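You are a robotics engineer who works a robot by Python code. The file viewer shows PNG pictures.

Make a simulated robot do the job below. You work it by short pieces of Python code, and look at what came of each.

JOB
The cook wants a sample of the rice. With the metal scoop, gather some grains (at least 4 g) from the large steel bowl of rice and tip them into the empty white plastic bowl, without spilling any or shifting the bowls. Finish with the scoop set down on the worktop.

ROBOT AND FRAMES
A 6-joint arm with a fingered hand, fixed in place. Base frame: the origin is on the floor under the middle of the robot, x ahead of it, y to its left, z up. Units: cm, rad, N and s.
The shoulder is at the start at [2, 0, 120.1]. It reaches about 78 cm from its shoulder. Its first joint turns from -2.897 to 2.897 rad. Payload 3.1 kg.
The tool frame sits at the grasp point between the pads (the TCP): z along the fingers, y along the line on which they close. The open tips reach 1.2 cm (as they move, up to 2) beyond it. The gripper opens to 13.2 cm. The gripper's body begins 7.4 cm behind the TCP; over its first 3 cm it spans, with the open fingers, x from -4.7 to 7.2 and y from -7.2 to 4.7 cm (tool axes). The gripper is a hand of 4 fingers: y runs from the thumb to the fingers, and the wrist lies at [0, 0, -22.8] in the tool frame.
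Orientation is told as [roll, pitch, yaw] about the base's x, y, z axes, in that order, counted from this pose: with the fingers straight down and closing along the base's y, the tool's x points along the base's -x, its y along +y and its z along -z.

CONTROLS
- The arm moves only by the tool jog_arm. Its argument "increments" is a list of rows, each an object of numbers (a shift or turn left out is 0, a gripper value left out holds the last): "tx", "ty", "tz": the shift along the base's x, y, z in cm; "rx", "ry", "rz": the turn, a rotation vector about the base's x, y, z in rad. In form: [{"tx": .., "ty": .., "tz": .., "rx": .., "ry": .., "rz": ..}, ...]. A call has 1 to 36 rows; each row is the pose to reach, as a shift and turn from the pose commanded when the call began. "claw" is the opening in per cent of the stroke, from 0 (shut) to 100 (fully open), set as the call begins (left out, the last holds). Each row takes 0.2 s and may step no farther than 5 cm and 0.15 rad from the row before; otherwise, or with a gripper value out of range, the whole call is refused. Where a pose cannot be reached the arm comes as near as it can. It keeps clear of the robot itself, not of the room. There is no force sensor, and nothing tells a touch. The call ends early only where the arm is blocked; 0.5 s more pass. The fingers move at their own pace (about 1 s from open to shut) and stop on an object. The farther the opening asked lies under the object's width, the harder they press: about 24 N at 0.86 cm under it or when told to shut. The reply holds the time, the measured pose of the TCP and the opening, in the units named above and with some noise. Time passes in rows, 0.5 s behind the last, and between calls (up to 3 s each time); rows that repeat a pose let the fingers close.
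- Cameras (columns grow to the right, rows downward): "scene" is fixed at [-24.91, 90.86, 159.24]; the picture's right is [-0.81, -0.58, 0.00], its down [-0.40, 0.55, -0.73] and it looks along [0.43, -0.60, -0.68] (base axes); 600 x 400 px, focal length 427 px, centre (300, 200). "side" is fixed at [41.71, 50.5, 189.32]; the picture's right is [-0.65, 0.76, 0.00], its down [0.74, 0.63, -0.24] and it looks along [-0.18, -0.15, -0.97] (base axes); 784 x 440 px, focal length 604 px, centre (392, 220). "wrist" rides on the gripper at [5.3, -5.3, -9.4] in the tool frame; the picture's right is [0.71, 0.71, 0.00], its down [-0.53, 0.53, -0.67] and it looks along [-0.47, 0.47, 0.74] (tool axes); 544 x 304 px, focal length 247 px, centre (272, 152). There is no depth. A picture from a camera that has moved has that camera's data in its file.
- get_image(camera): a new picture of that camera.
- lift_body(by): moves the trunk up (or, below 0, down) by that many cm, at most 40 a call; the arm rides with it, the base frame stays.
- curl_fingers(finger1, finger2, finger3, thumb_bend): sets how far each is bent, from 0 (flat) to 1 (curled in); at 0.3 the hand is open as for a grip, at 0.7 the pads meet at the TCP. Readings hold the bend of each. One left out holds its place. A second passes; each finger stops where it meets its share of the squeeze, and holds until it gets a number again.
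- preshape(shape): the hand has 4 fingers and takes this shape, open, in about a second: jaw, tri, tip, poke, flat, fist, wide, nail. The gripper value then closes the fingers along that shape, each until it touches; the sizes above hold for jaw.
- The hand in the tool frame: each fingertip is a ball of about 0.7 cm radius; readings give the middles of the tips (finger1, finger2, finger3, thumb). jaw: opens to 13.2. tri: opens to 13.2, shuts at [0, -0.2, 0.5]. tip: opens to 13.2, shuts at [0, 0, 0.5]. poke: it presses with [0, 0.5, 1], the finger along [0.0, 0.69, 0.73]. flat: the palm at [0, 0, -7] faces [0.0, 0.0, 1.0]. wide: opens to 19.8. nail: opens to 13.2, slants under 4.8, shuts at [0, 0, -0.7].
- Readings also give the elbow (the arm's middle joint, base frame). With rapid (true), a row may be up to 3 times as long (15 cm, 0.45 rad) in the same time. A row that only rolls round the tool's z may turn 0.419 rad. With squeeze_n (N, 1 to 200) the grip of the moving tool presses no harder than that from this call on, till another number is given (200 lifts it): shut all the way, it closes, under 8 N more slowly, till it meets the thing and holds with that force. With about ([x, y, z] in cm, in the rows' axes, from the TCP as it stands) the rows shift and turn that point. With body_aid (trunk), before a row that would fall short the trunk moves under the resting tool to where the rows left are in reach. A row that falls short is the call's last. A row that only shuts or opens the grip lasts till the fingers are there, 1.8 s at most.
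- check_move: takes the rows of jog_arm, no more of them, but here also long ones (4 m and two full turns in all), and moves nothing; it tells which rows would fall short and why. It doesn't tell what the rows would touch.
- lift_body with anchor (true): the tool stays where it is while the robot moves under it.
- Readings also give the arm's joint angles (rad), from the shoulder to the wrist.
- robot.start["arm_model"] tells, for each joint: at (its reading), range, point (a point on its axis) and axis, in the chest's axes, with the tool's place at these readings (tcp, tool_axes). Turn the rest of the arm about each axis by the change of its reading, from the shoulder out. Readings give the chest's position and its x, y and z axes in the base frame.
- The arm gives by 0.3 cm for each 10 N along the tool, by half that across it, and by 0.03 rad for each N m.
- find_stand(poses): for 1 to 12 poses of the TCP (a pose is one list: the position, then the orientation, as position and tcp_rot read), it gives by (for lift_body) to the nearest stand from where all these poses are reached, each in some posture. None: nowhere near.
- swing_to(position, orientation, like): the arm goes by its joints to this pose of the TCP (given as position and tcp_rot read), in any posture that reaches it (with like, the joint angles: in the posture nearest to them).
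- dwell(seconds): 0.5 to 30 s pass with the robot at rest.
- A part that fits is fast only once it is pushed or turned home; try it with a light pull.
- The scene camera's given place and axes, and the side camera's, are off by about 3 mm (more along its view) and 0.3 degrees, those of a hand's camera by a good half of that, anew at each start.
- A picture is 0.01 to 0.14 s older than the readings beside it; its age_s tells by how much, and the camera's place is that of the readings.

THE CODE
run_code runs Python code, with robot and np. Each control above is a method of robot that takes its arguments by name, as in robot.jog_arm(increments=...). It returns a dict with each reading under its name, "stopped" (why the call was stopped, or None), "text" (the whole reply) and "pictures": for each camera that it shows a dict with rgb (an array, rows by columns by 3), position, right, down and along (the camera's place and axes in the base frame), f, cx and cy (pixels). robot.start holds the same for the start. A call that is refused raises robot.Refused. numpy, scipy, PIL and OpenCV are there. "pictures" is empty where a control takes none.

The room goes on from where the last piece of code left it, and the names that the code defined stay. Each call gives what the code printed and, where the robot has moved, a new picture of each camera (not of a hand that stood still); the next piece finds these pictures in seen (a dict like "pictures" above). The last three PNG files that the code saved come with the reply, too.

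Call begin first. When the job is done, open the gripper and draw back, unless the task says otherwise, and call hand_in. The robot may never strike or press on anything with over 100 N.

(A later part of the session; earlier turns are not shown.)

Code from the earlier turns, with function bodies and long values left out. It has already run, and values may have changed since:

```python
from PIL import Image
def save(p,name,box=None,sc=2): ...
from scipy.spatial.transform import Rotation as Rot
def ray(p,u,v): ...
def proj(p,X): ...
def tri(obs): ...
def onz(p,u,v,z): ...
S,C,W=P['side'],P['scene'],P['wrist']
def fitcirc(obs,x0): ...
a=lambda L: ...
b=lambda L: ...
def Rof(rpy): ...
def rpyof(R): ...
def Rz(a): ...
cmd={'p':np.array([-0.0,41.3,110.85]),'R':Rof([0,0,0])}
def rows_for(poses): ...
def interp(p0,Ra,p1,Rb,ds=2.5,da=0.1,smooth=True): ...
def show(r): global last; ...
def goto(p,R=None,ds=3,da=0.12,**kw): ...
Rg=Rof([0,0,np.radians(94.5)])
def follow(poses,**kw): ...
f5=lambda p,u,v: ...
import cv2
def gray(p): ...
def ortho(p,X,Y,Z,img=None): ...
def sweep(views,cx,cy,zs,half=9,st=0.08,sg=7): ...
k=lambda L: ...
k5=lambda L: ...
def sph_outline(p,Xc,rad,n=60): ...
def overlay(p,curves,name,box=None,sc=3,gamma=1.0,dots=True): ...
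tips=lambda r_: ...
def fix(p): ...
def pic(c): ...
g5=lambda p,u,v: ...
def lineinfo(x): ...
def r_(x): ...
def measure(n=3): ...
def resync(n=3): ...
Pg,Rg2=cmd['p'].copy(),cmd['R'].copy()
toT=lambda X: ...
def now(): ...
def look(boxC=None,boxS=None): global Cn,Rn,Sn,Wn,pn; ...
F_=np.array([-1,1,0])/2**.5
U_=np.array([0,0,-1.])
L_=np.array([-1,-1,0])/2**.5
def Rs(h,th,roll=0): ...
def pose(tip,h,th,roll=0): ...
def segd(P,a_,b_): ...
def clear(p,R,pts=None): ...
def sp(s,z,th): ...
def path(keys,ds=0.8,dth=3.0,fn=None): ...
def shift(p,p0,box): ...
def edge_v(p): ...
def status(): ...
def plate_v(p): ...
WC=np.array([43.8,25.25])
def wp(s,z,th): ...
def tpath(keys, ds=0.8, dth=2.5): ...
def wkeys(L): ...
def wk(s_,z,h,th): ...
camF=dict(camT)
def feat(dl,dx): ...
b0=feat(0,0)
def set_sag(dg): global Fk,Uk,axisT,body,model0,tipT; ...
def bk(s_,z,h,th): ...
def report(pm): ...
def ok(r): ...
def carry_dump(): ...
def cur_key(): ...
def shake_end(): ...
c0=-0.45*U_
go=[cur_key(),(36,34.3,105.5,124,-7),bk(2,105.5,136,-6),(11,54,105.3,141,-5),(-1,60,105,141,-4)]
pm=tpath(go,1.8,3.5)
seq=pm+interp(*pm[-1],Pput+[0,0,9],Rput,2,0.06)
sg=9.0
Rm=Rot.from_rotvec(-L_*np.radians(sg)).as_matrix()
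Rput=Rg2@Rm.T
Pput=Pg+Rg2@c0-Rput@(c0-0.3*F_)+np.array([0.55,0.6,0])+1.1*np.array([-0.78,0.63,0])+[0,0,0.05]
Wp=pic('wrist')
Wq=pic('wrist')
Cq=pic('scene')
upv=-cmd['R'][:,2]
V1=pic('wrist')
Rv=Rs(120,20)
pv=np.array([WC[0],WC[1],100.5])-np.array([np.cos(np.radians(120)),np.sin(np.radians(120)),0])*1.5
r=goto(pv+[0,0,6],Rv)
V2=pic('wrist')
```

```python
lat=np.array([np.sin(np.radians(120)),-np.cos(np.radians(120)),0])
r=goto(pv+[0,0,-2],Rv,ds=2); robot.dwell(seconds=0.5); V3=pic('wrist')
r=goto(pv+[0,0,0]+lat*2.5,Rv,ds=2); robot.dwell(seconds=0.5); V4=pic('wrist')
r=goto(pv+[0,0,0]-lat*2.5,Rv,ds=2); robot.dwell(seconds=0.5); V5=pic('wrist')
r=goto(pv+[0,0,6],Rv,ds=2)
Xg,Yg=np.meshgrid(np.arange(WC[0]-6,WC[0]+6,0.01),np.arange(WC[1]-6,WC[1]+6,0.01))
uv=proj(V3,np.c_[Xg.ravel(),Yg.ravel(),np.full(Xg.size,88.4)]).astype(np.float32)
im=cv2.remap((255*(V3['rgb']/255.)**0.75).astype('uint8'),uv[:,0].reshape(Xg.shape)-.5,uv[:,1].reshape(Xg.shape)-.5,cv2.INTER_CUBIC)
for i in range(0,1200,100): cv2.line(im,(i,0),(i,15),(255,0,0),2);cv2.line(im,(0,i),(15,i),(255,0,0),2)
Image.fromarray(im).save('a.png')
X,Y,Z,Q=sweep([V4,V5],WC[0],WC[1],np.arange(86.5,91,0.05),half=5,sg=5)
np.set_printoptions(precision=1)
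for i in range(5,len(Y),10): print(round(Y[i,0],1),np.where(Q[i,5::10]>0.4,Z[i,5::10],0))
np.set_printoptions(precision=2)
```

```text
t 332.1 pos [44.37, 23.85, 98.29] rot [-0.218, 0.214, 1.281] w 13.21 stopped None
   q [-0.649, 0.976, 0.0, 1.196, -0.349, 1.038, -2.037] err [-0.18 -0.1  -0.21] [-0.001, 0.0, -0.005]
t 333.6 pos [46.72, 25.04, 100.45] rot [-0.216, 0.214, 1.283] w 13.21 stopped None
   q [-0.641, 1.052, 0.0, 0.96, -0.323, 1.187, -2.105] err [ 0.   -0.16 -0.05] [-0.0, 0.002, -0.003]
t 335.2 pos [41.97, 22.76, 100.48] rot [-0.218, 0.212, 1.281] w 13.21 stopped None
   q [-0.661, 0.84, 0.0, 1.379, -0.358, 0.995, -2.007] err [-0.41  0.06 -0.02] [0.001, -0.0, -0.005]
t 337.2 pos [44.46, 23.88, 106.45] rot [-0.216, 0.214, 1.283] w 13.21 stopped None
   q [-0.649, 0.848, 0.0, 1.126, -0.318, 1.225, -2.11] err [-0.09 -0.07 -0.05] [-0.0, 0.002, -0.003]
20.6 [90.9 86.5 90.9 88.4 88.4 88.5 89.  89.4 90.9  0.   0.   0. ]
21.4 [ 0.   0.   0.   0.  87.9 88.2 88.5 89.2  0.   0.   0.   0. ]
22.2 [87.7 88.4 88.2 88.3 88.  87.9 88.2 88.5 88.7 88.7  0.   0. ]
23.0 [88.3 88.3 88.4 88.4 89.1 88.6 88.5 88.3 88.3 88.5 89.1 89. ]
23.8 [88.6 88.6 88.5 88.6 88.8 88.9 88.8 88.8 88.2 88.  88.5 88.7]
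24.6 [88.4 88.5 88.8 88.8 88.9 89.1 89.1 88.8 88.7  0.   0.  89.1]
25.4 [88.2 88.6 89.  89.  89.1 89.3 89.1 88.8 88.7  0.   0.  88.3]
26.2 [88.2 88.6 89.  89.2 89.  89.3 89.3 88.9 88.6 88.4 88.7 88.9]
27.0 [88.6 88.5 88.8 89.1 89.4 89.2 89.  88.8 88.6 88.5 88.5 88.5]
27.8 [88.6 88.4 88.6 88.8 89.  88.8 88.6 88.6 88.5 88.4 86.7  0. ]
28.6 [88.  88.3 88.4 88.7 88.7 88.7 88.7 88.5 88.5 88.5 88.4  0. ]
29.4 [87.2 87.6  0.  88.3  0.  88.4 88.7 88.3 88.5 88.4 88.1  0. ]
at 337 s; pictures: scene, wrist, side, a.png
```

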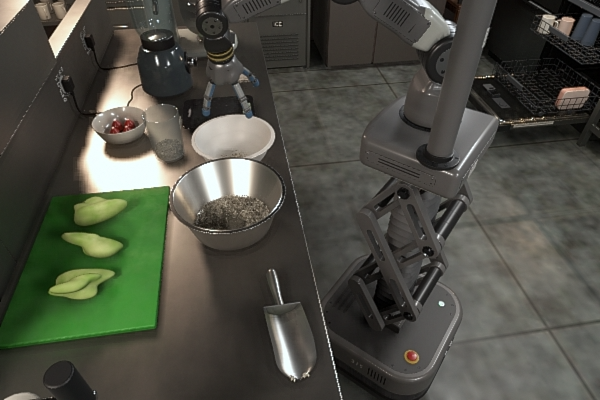

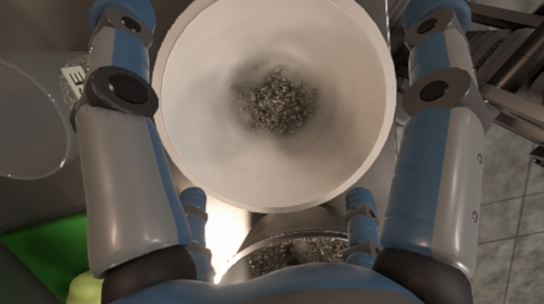

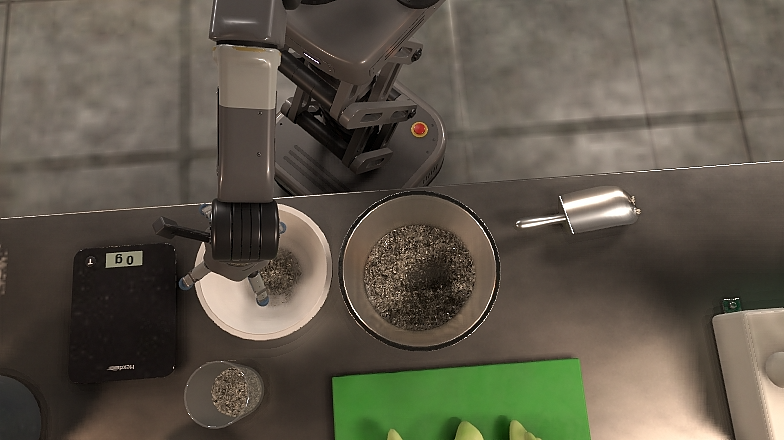

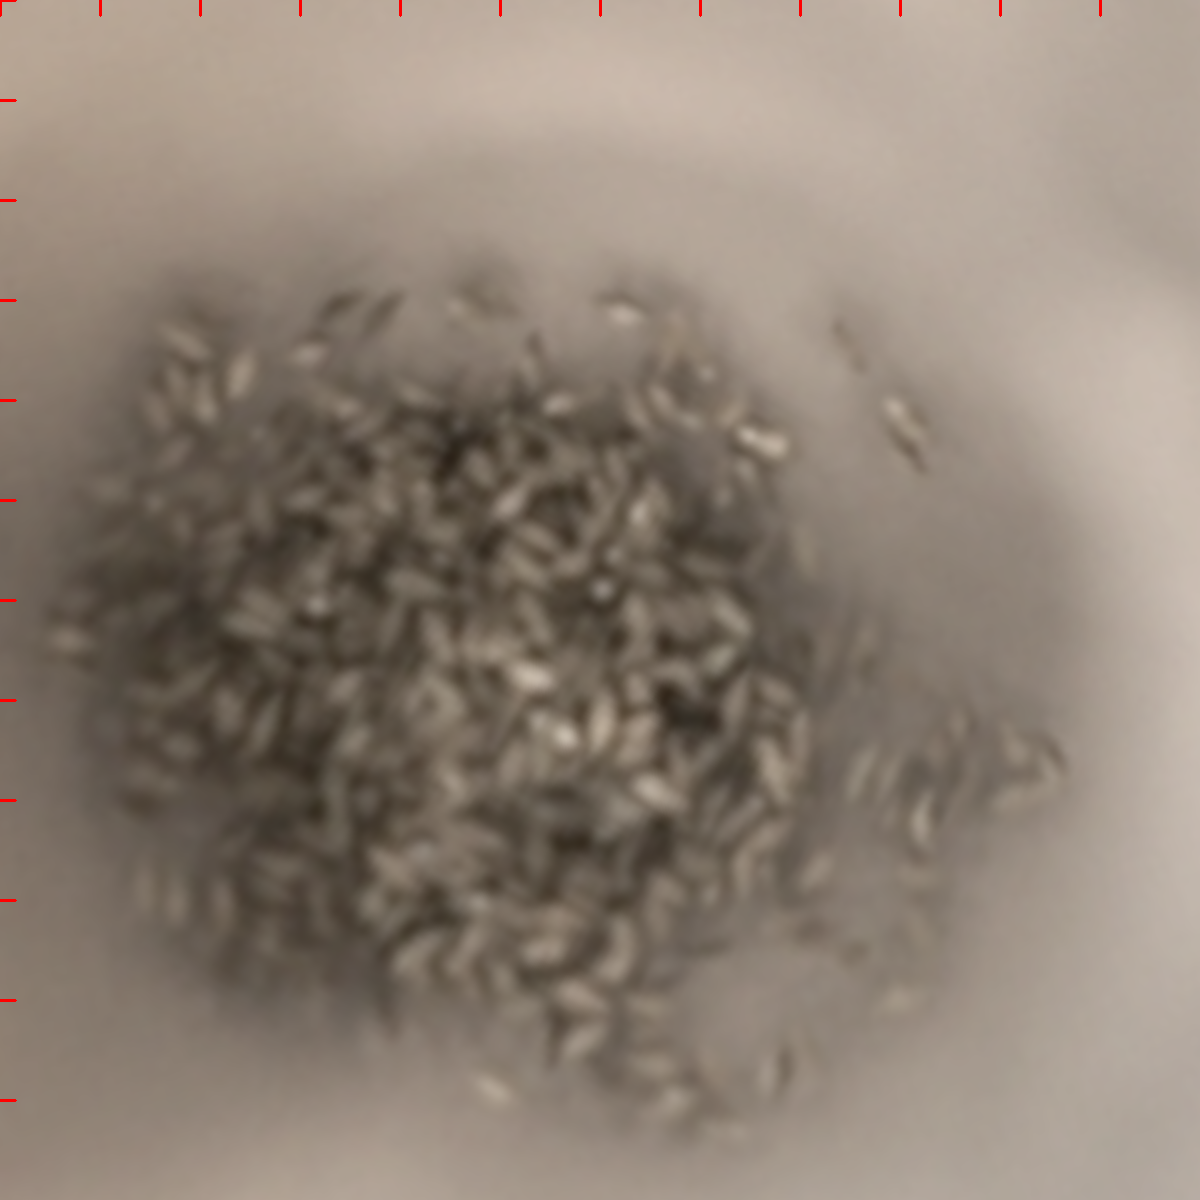

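```python
r=goto([28,38,108],Rs(135,-6.4))
r=goto([8,50,107],Rs(130,-6.4))
Rl=Rs(110,-30)   # hand leaning outward over the lip
cands=[(np.array([-2.5,60,98.]),Rs(115,-25)),(np.array([-3.5,61.5,95.]),Rs(115,-25))]
for p,R in cands: print([ (p+R@np.array(t)).round(1) for t in ([7.3,0,1.2],[0,7.3,1.2],[-7.3,0,1.2],[0,-7.3,1.2])],p+R@[0,0,-22.8])
print(robot.check_move(increments=rows_for(cands))['text'])
Sx=pic('side');Cx=pic('scene')
A=Image.new('RGB',(1500,1300))
for i,p in enumerate((S,Sx)):
    A.paste(Image.fromarray((255*(p['rgb']/255.)**0.7).astype('uint8')).crop((160,170,660,386)).resize((1500,648),Image.BICUBIC),(0,650*i))
A.save('a.png')
```

```text
t 339.7 pos [27.93, 37.93, 108.13] rot [0.112, -0.111, 1.557] w 13.21 stopped None
   q [-0.89, 0.661, 0.0, 1.372, 0.178, 1.094, -2.327] err [-0.07 -0.07  0.13] [0.0, 0.0, -0.008]
t 342.4 pos [7.85, 49.88, 107.16] rot [0.116, -0.11, 1.471] w 13.21 stopped None
   q [-1.398, 0.77, 0.0, 1.216, 0.143, 1.058, -1.716] err [-0.15 -0.12  0.16] [-0.0, 0.005, -0.006]
[array([-5.5, 54.2, 94.5]), array([-9.3, 62.5, 99.3]), array([ 0. , 66.8, 99.3]), array([ 3.9, 58.5, 94.5])] [  1.96  50.43 118.21]
[array([-6.5, 55.7, 91.5]), array([-10.3,  64. ,  96.3]), array([-1. , 68.3, 96.3]), array([ 2.9, 60. , 91.5])] [  0.96  51.93 115.21]
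every row is in reach
fingertips at the last pose, as now bent (base frame): [[-6.5, 55.3, 92.0], [-10.3, 63.5, 96.9], [-0.9, 67.9, 96.9], [2.9, 59.6, 92.1]]
at 342 s; pictures: scene, wrist, side, a.png
```

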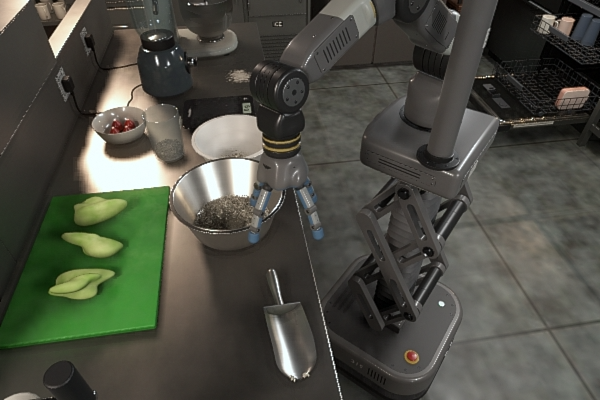

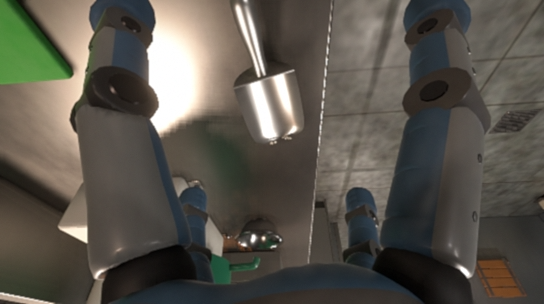

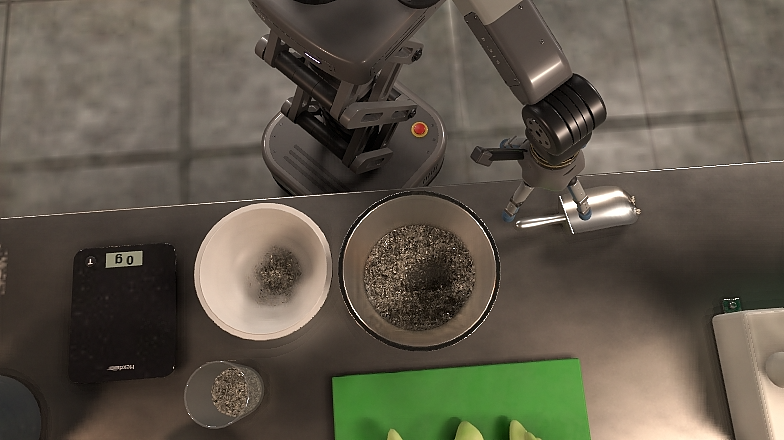

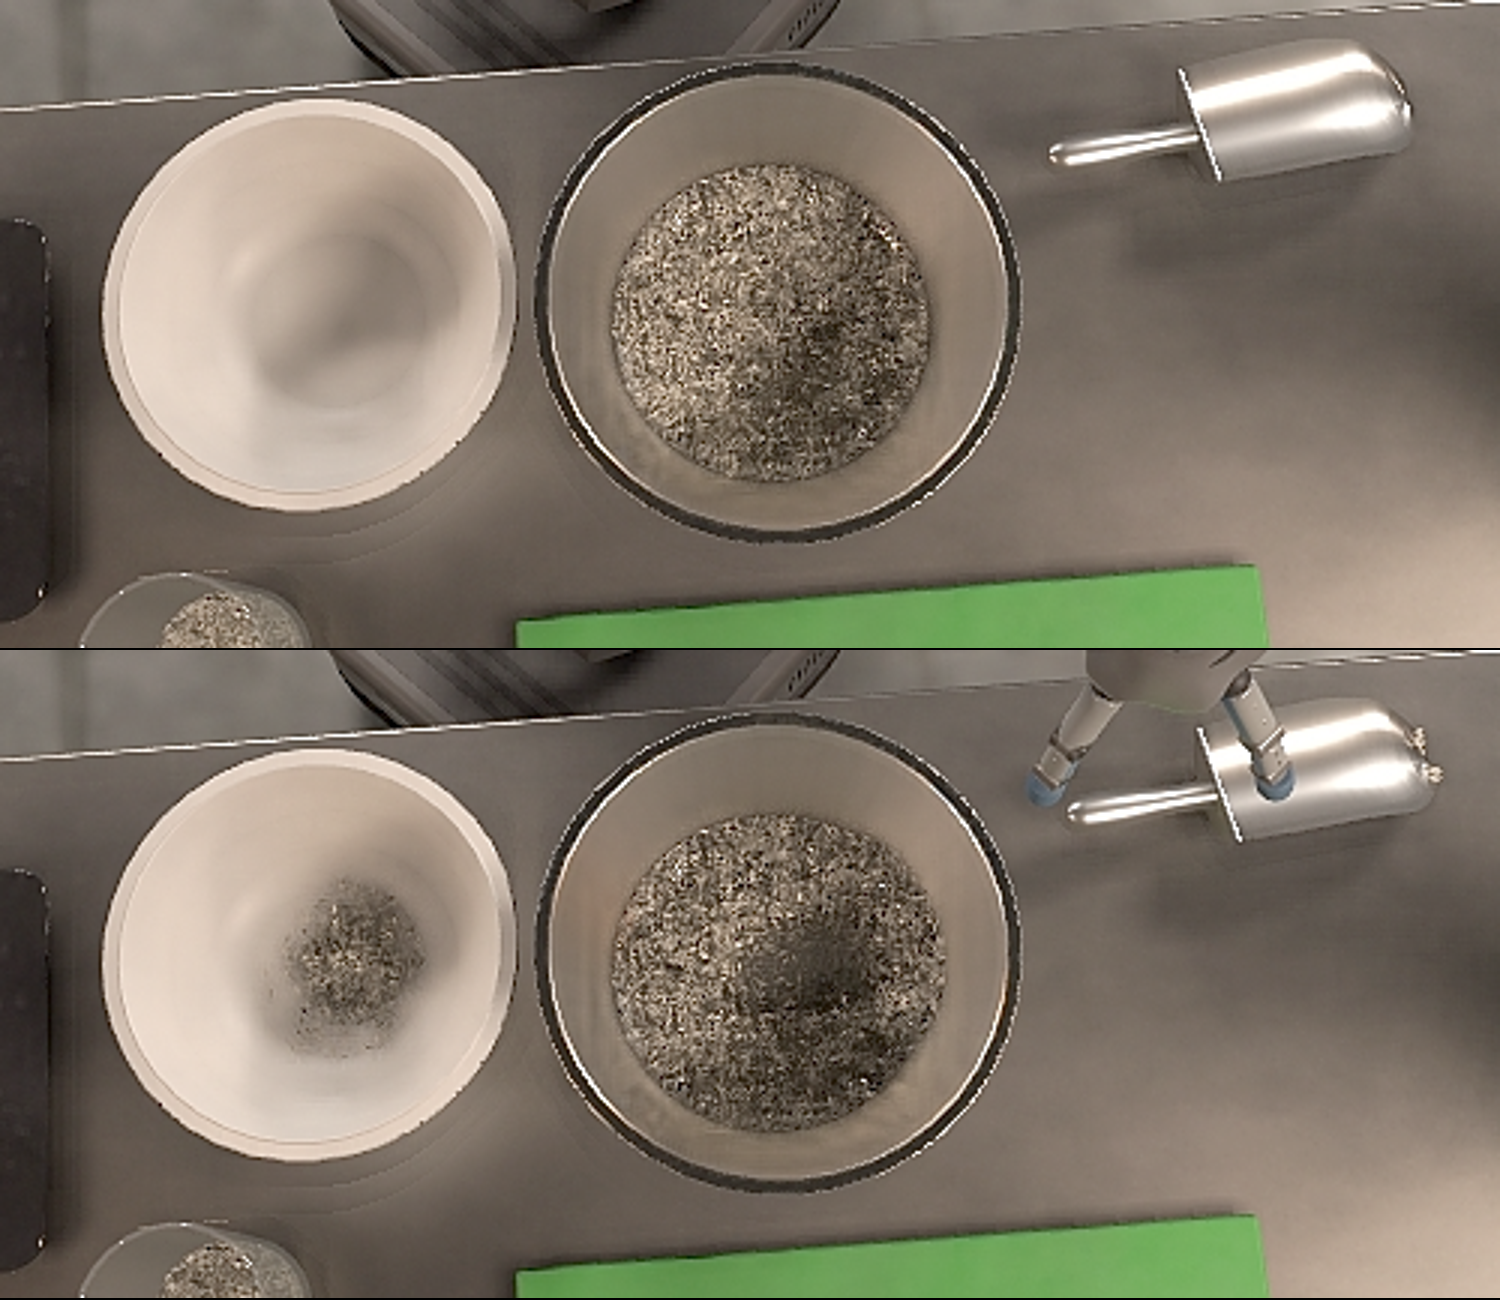

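```python
Rl=Rs(112,-27)
tg=(np.array([-4.5,62.5,95.8]),Rl)
print(robot.check_move(increments=rows_for([(tg[0]+[1,-1.5,5],Rl),tg]))['text'])
r=goto(tg[0]+[1,-1.5,5],Rl,claw=65)
if ok(r): r=goto(*tg,ds=1.5)
robot.dwell(seconds=0.5); V6=pic('wrist')
c=proj(V6,[-6.3,64.8,88.6])[0];print(c)
overlay(V6,[],'a.png',(int(c[0]-60),int(c[1]-45),int(c[0]+60),int(c[1]+45)),10,0.7)
```

```text
every row is in reach
fingertips at the last pose, as now bent (base frame): [[-7.8, 56.5, 92.6], [-11.1, 64.8, 97.8], [-1.6, 68.6, 97.8], [1.8, 60.3, 92.7]]
t 344.7 pos [-3.7, 60.86, 100.79] rot [0.384, -0.355, 1.095] w 8.59 stopped None
   q [-1.6, 1.019, 0.0, 1.086, 0.326, 0.569, -1.372] err [-0.2  -0.14 -0.01] [-0.001, 0.003, -0.004]
t 346.3 pos [-4.65, 62.35, 95.66] rot [0.383, -0.357, 1.097] w 8.59 stopped None
   q [-1.616, 1.201, 0.0, 0.918, 0.319, 0.55, -1.356] err [-0.15 -0.15 -0.14] [0.001, 0.001, -0.002]
[283.83  56.88]
at 347 s; pictures: scene, wrist, side, a.png
```

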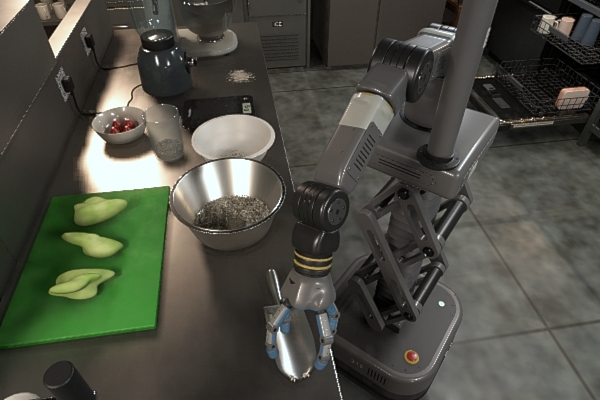

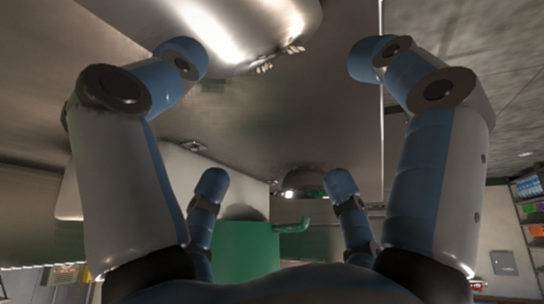

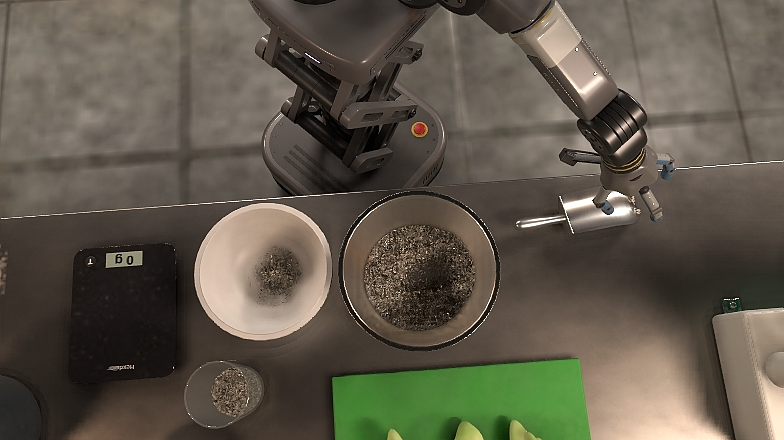

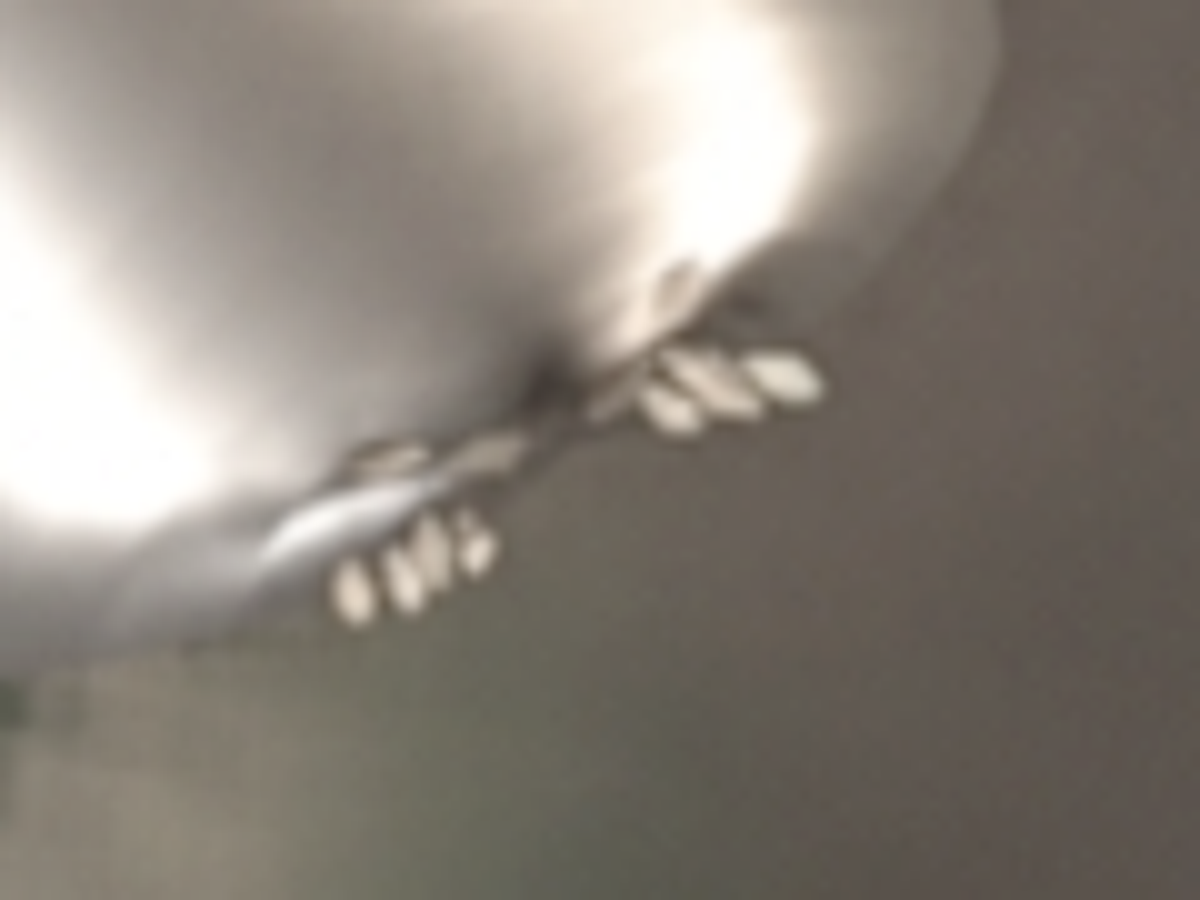

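```python
r=goto(cmd['p']+[1,-2,6],ds=2)
r=goto([6,49,108],Rs(125,-6.4),claw=100)
r=goto([4,40,112],Rof([0,0,0.9]))
r=robot.dwell(seconds=2); print(r['grip_width'])
Sn=pic('side');Cn=pic('scene')
print('steel',shift(Sn,S,(440,320,490,352)),shift(Sn,S,(345,310,385,348)),'white',shift(Sn,S,(190,290,250,342)),'jar',shift(Sn,S,(180,355,270,430)),'scale',shift(Sn,S,(66,238,180,300)))
A=Image.new('RGB',(1568,1760))
for i,p in enumerate((S,Sn)):
    A.paste(Image.fromarray((255*(p['rgb']/255.)**0.7).astype('uint8')).resize((1568,880),Image.BICUBIC),(0,880*i))
A.save('a.png')
overlay(Cn,[],'b.png',(120,60,420,400),4,0.7)
```

```text
t 348.2 pos [-3.63, 60.17, 101.69] rot [0.383, -0.359, 1.098] w 8.59 stopped None
   q [-1.599, 0.977, 0.0, 1.136, 0.332, 0.56, -1.381] err [-0.13 -0.33 -0.11] [0.002, -0.0, -0.001]
t 350.4 pos [6.06, 48.77, 107.9] rot [0.119, -0.109, 1.385] w 13.14 stopped None
   q [-1.435, 0.693, 0.0, 1.326, 0.133, 1.009, -1.592] err [ 0.06 -0.23 -0.1 ] [-0.0, 0.008, -0.004]
t 352.4 pos [3.91, 39.75, 111.81] rot [0.0, -0.001, 0.897] w 13.14 stopped None
   q [-1.524, 0.408, 0.0, 1.635, 0.0, 1.094, -0.944] err [-0.09 -0.25 -0.19] [0.001, -0.001, -0.003]
13.14
steel (0.02, 0.01, 0.98) (0.07, -0.08, 0.91) white (-0.01, 0.0, 1.0) jar (-0.0, 0.0, 0.94) scale (-0.0, -0.0, 1.0)
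at 354 s; pictures: scene, wrist, side, a.png, b.png
```

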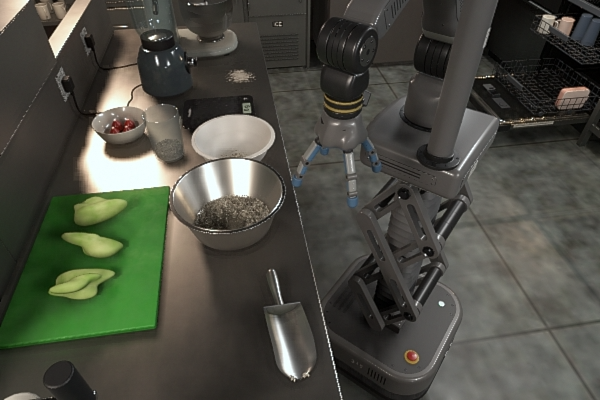

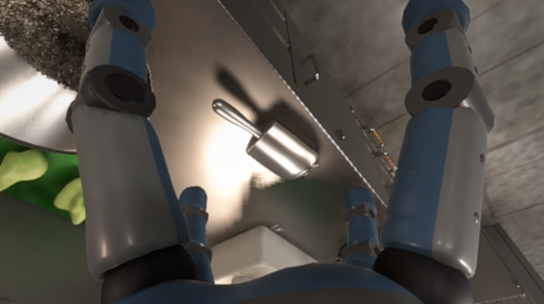

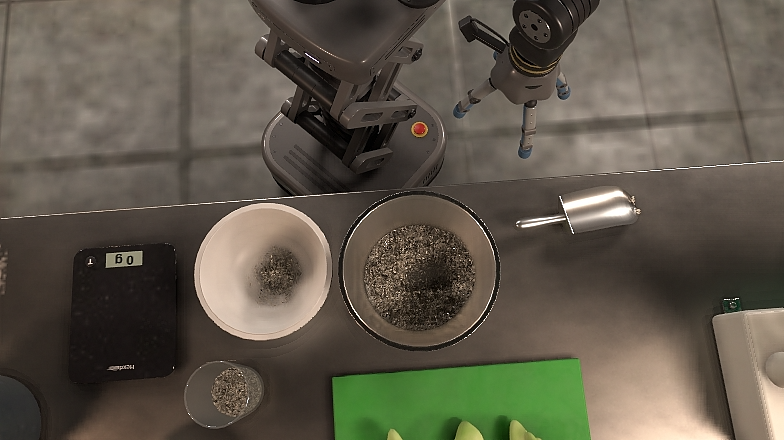

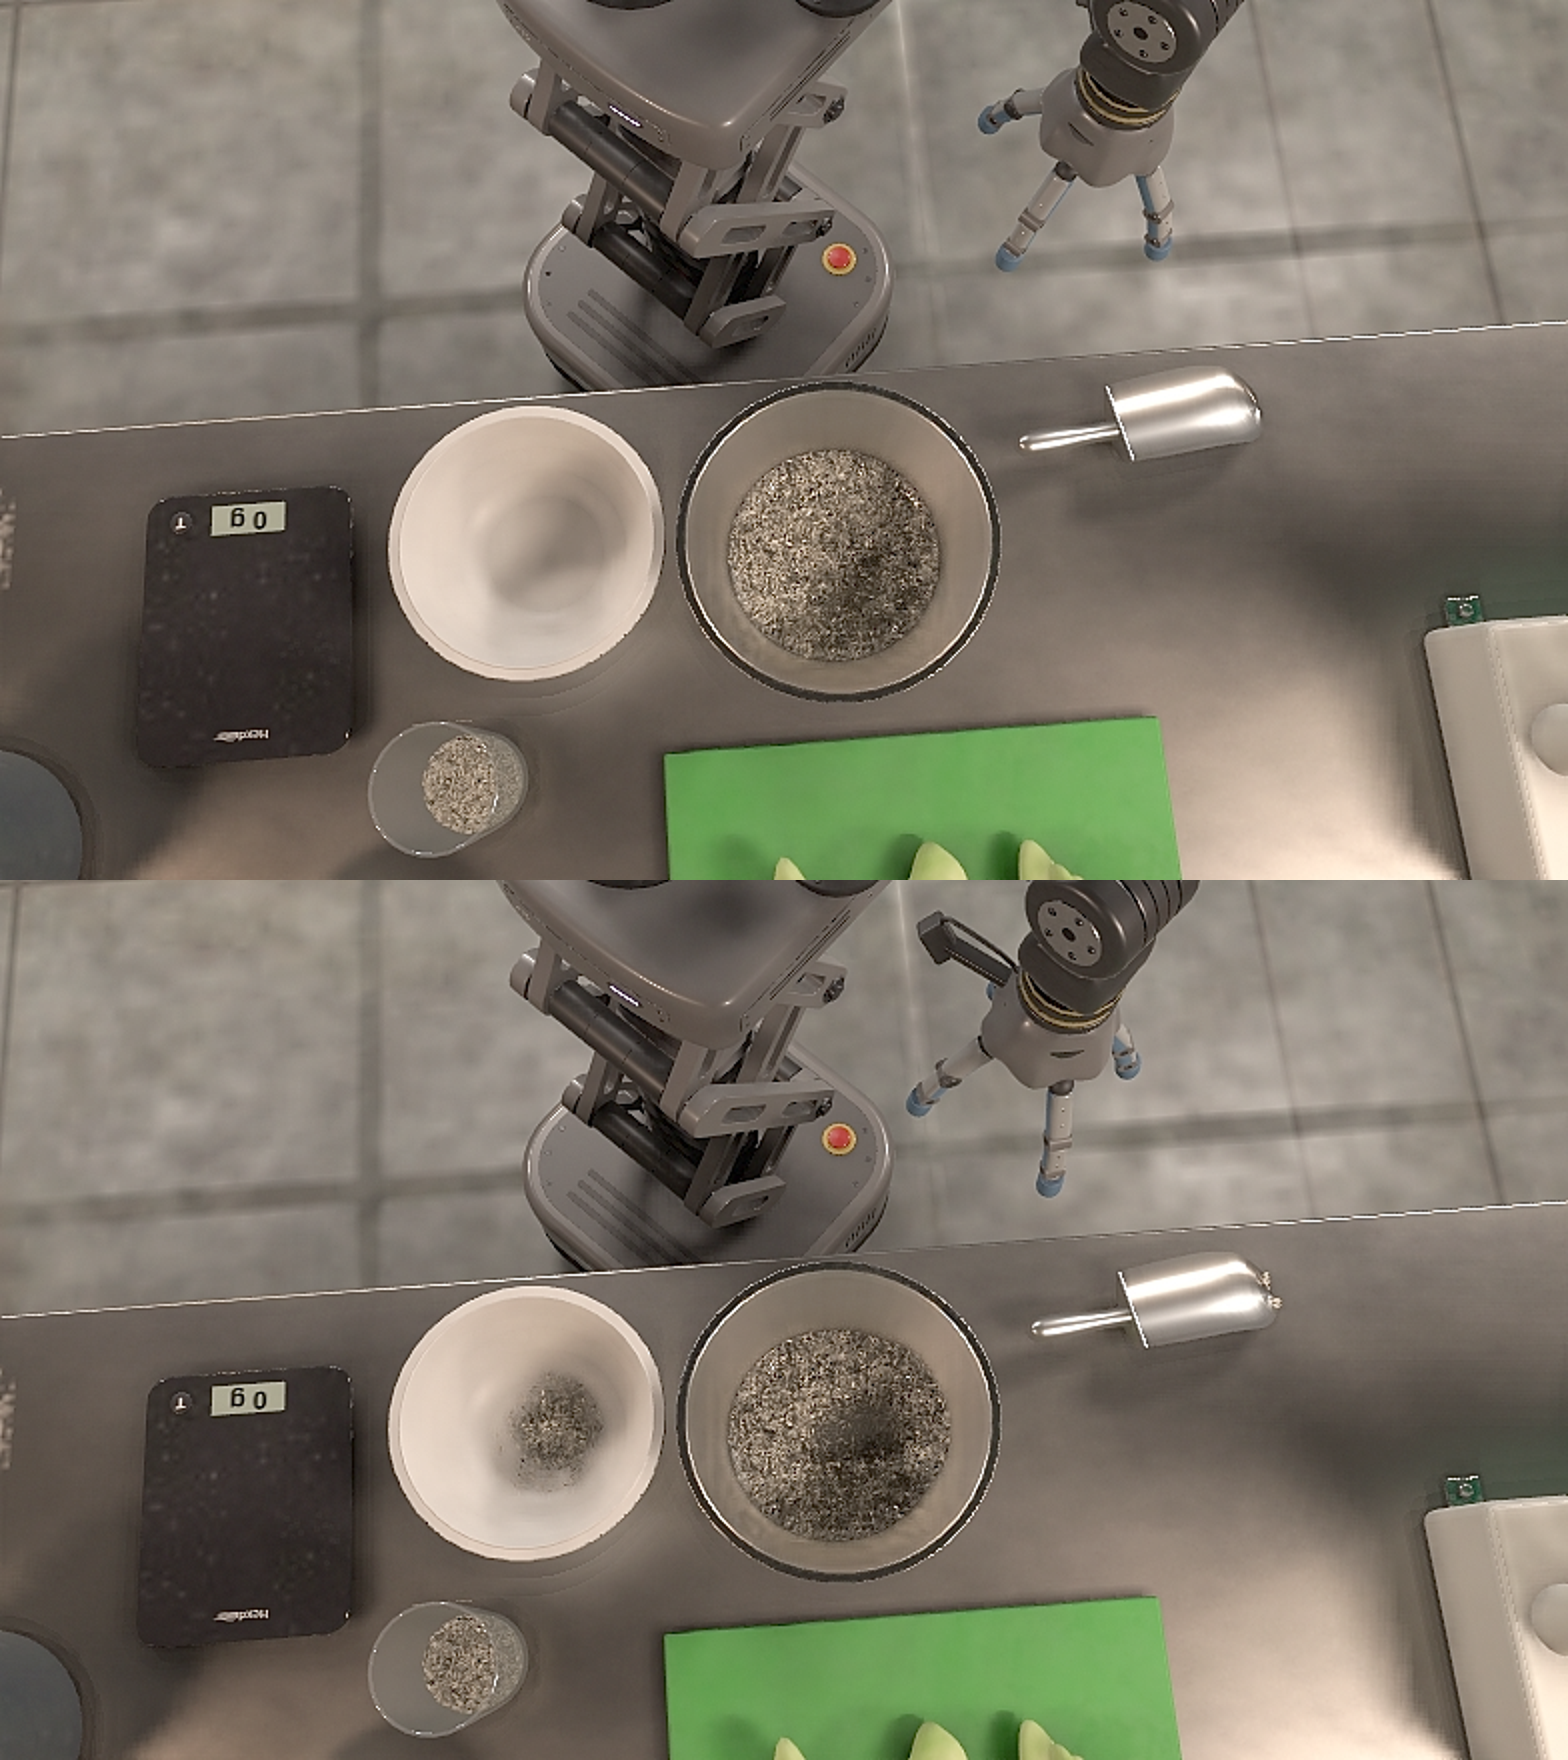

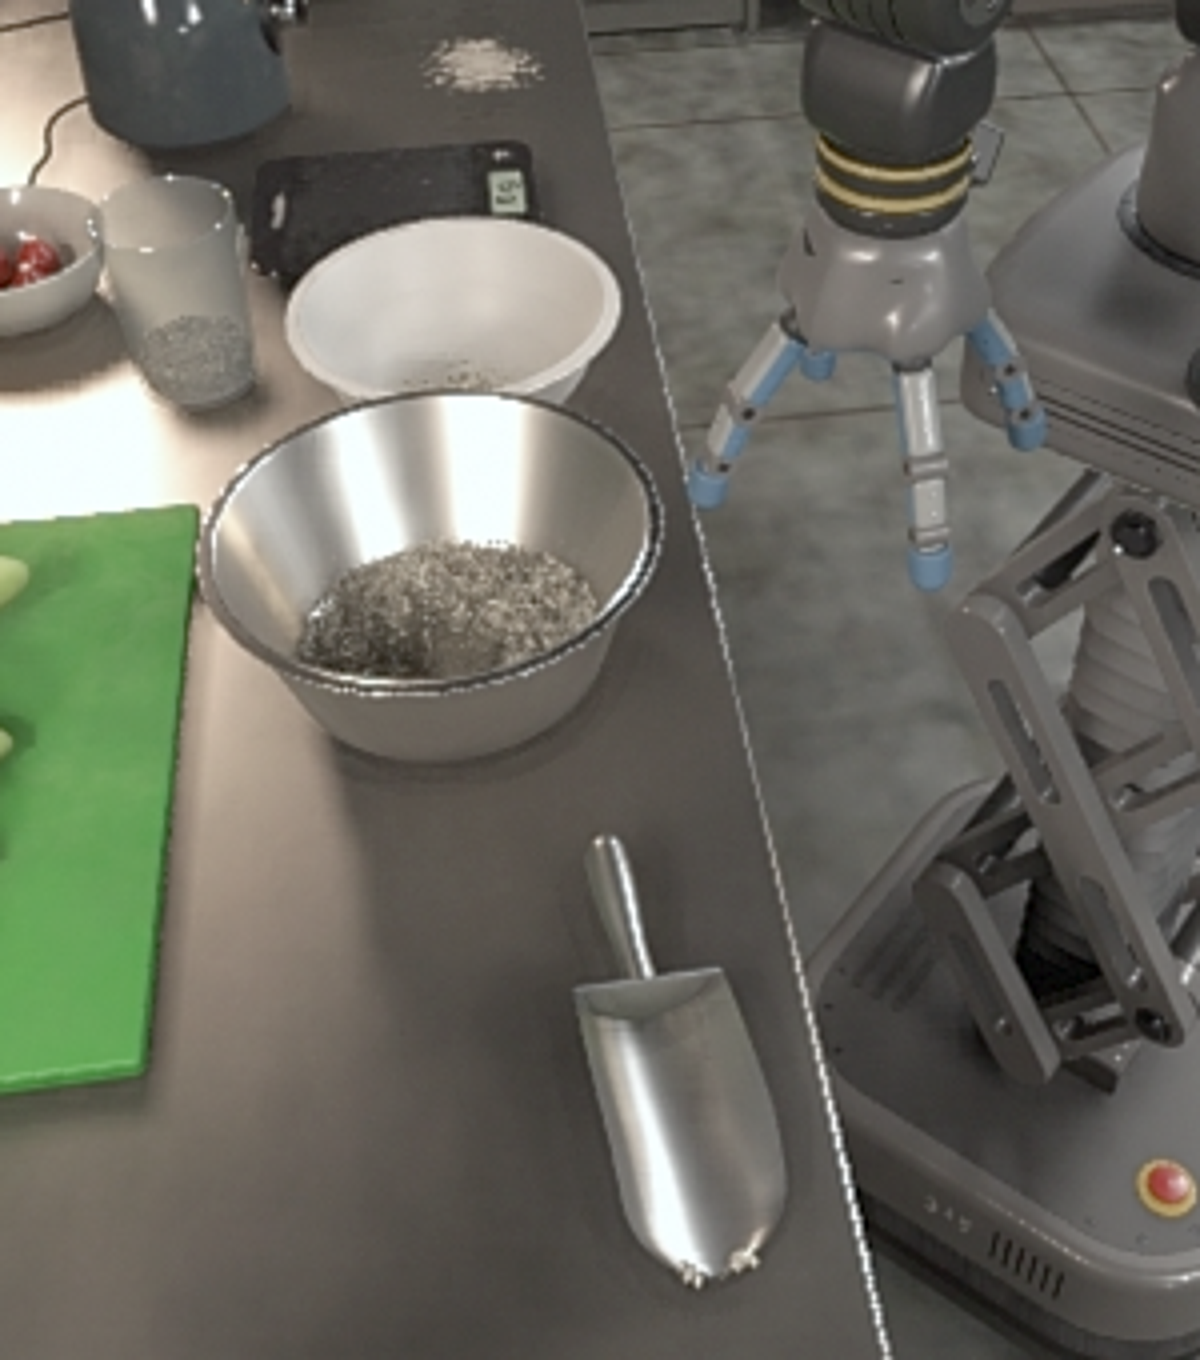

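Request:
hand_in()

```text
Handed in.
```

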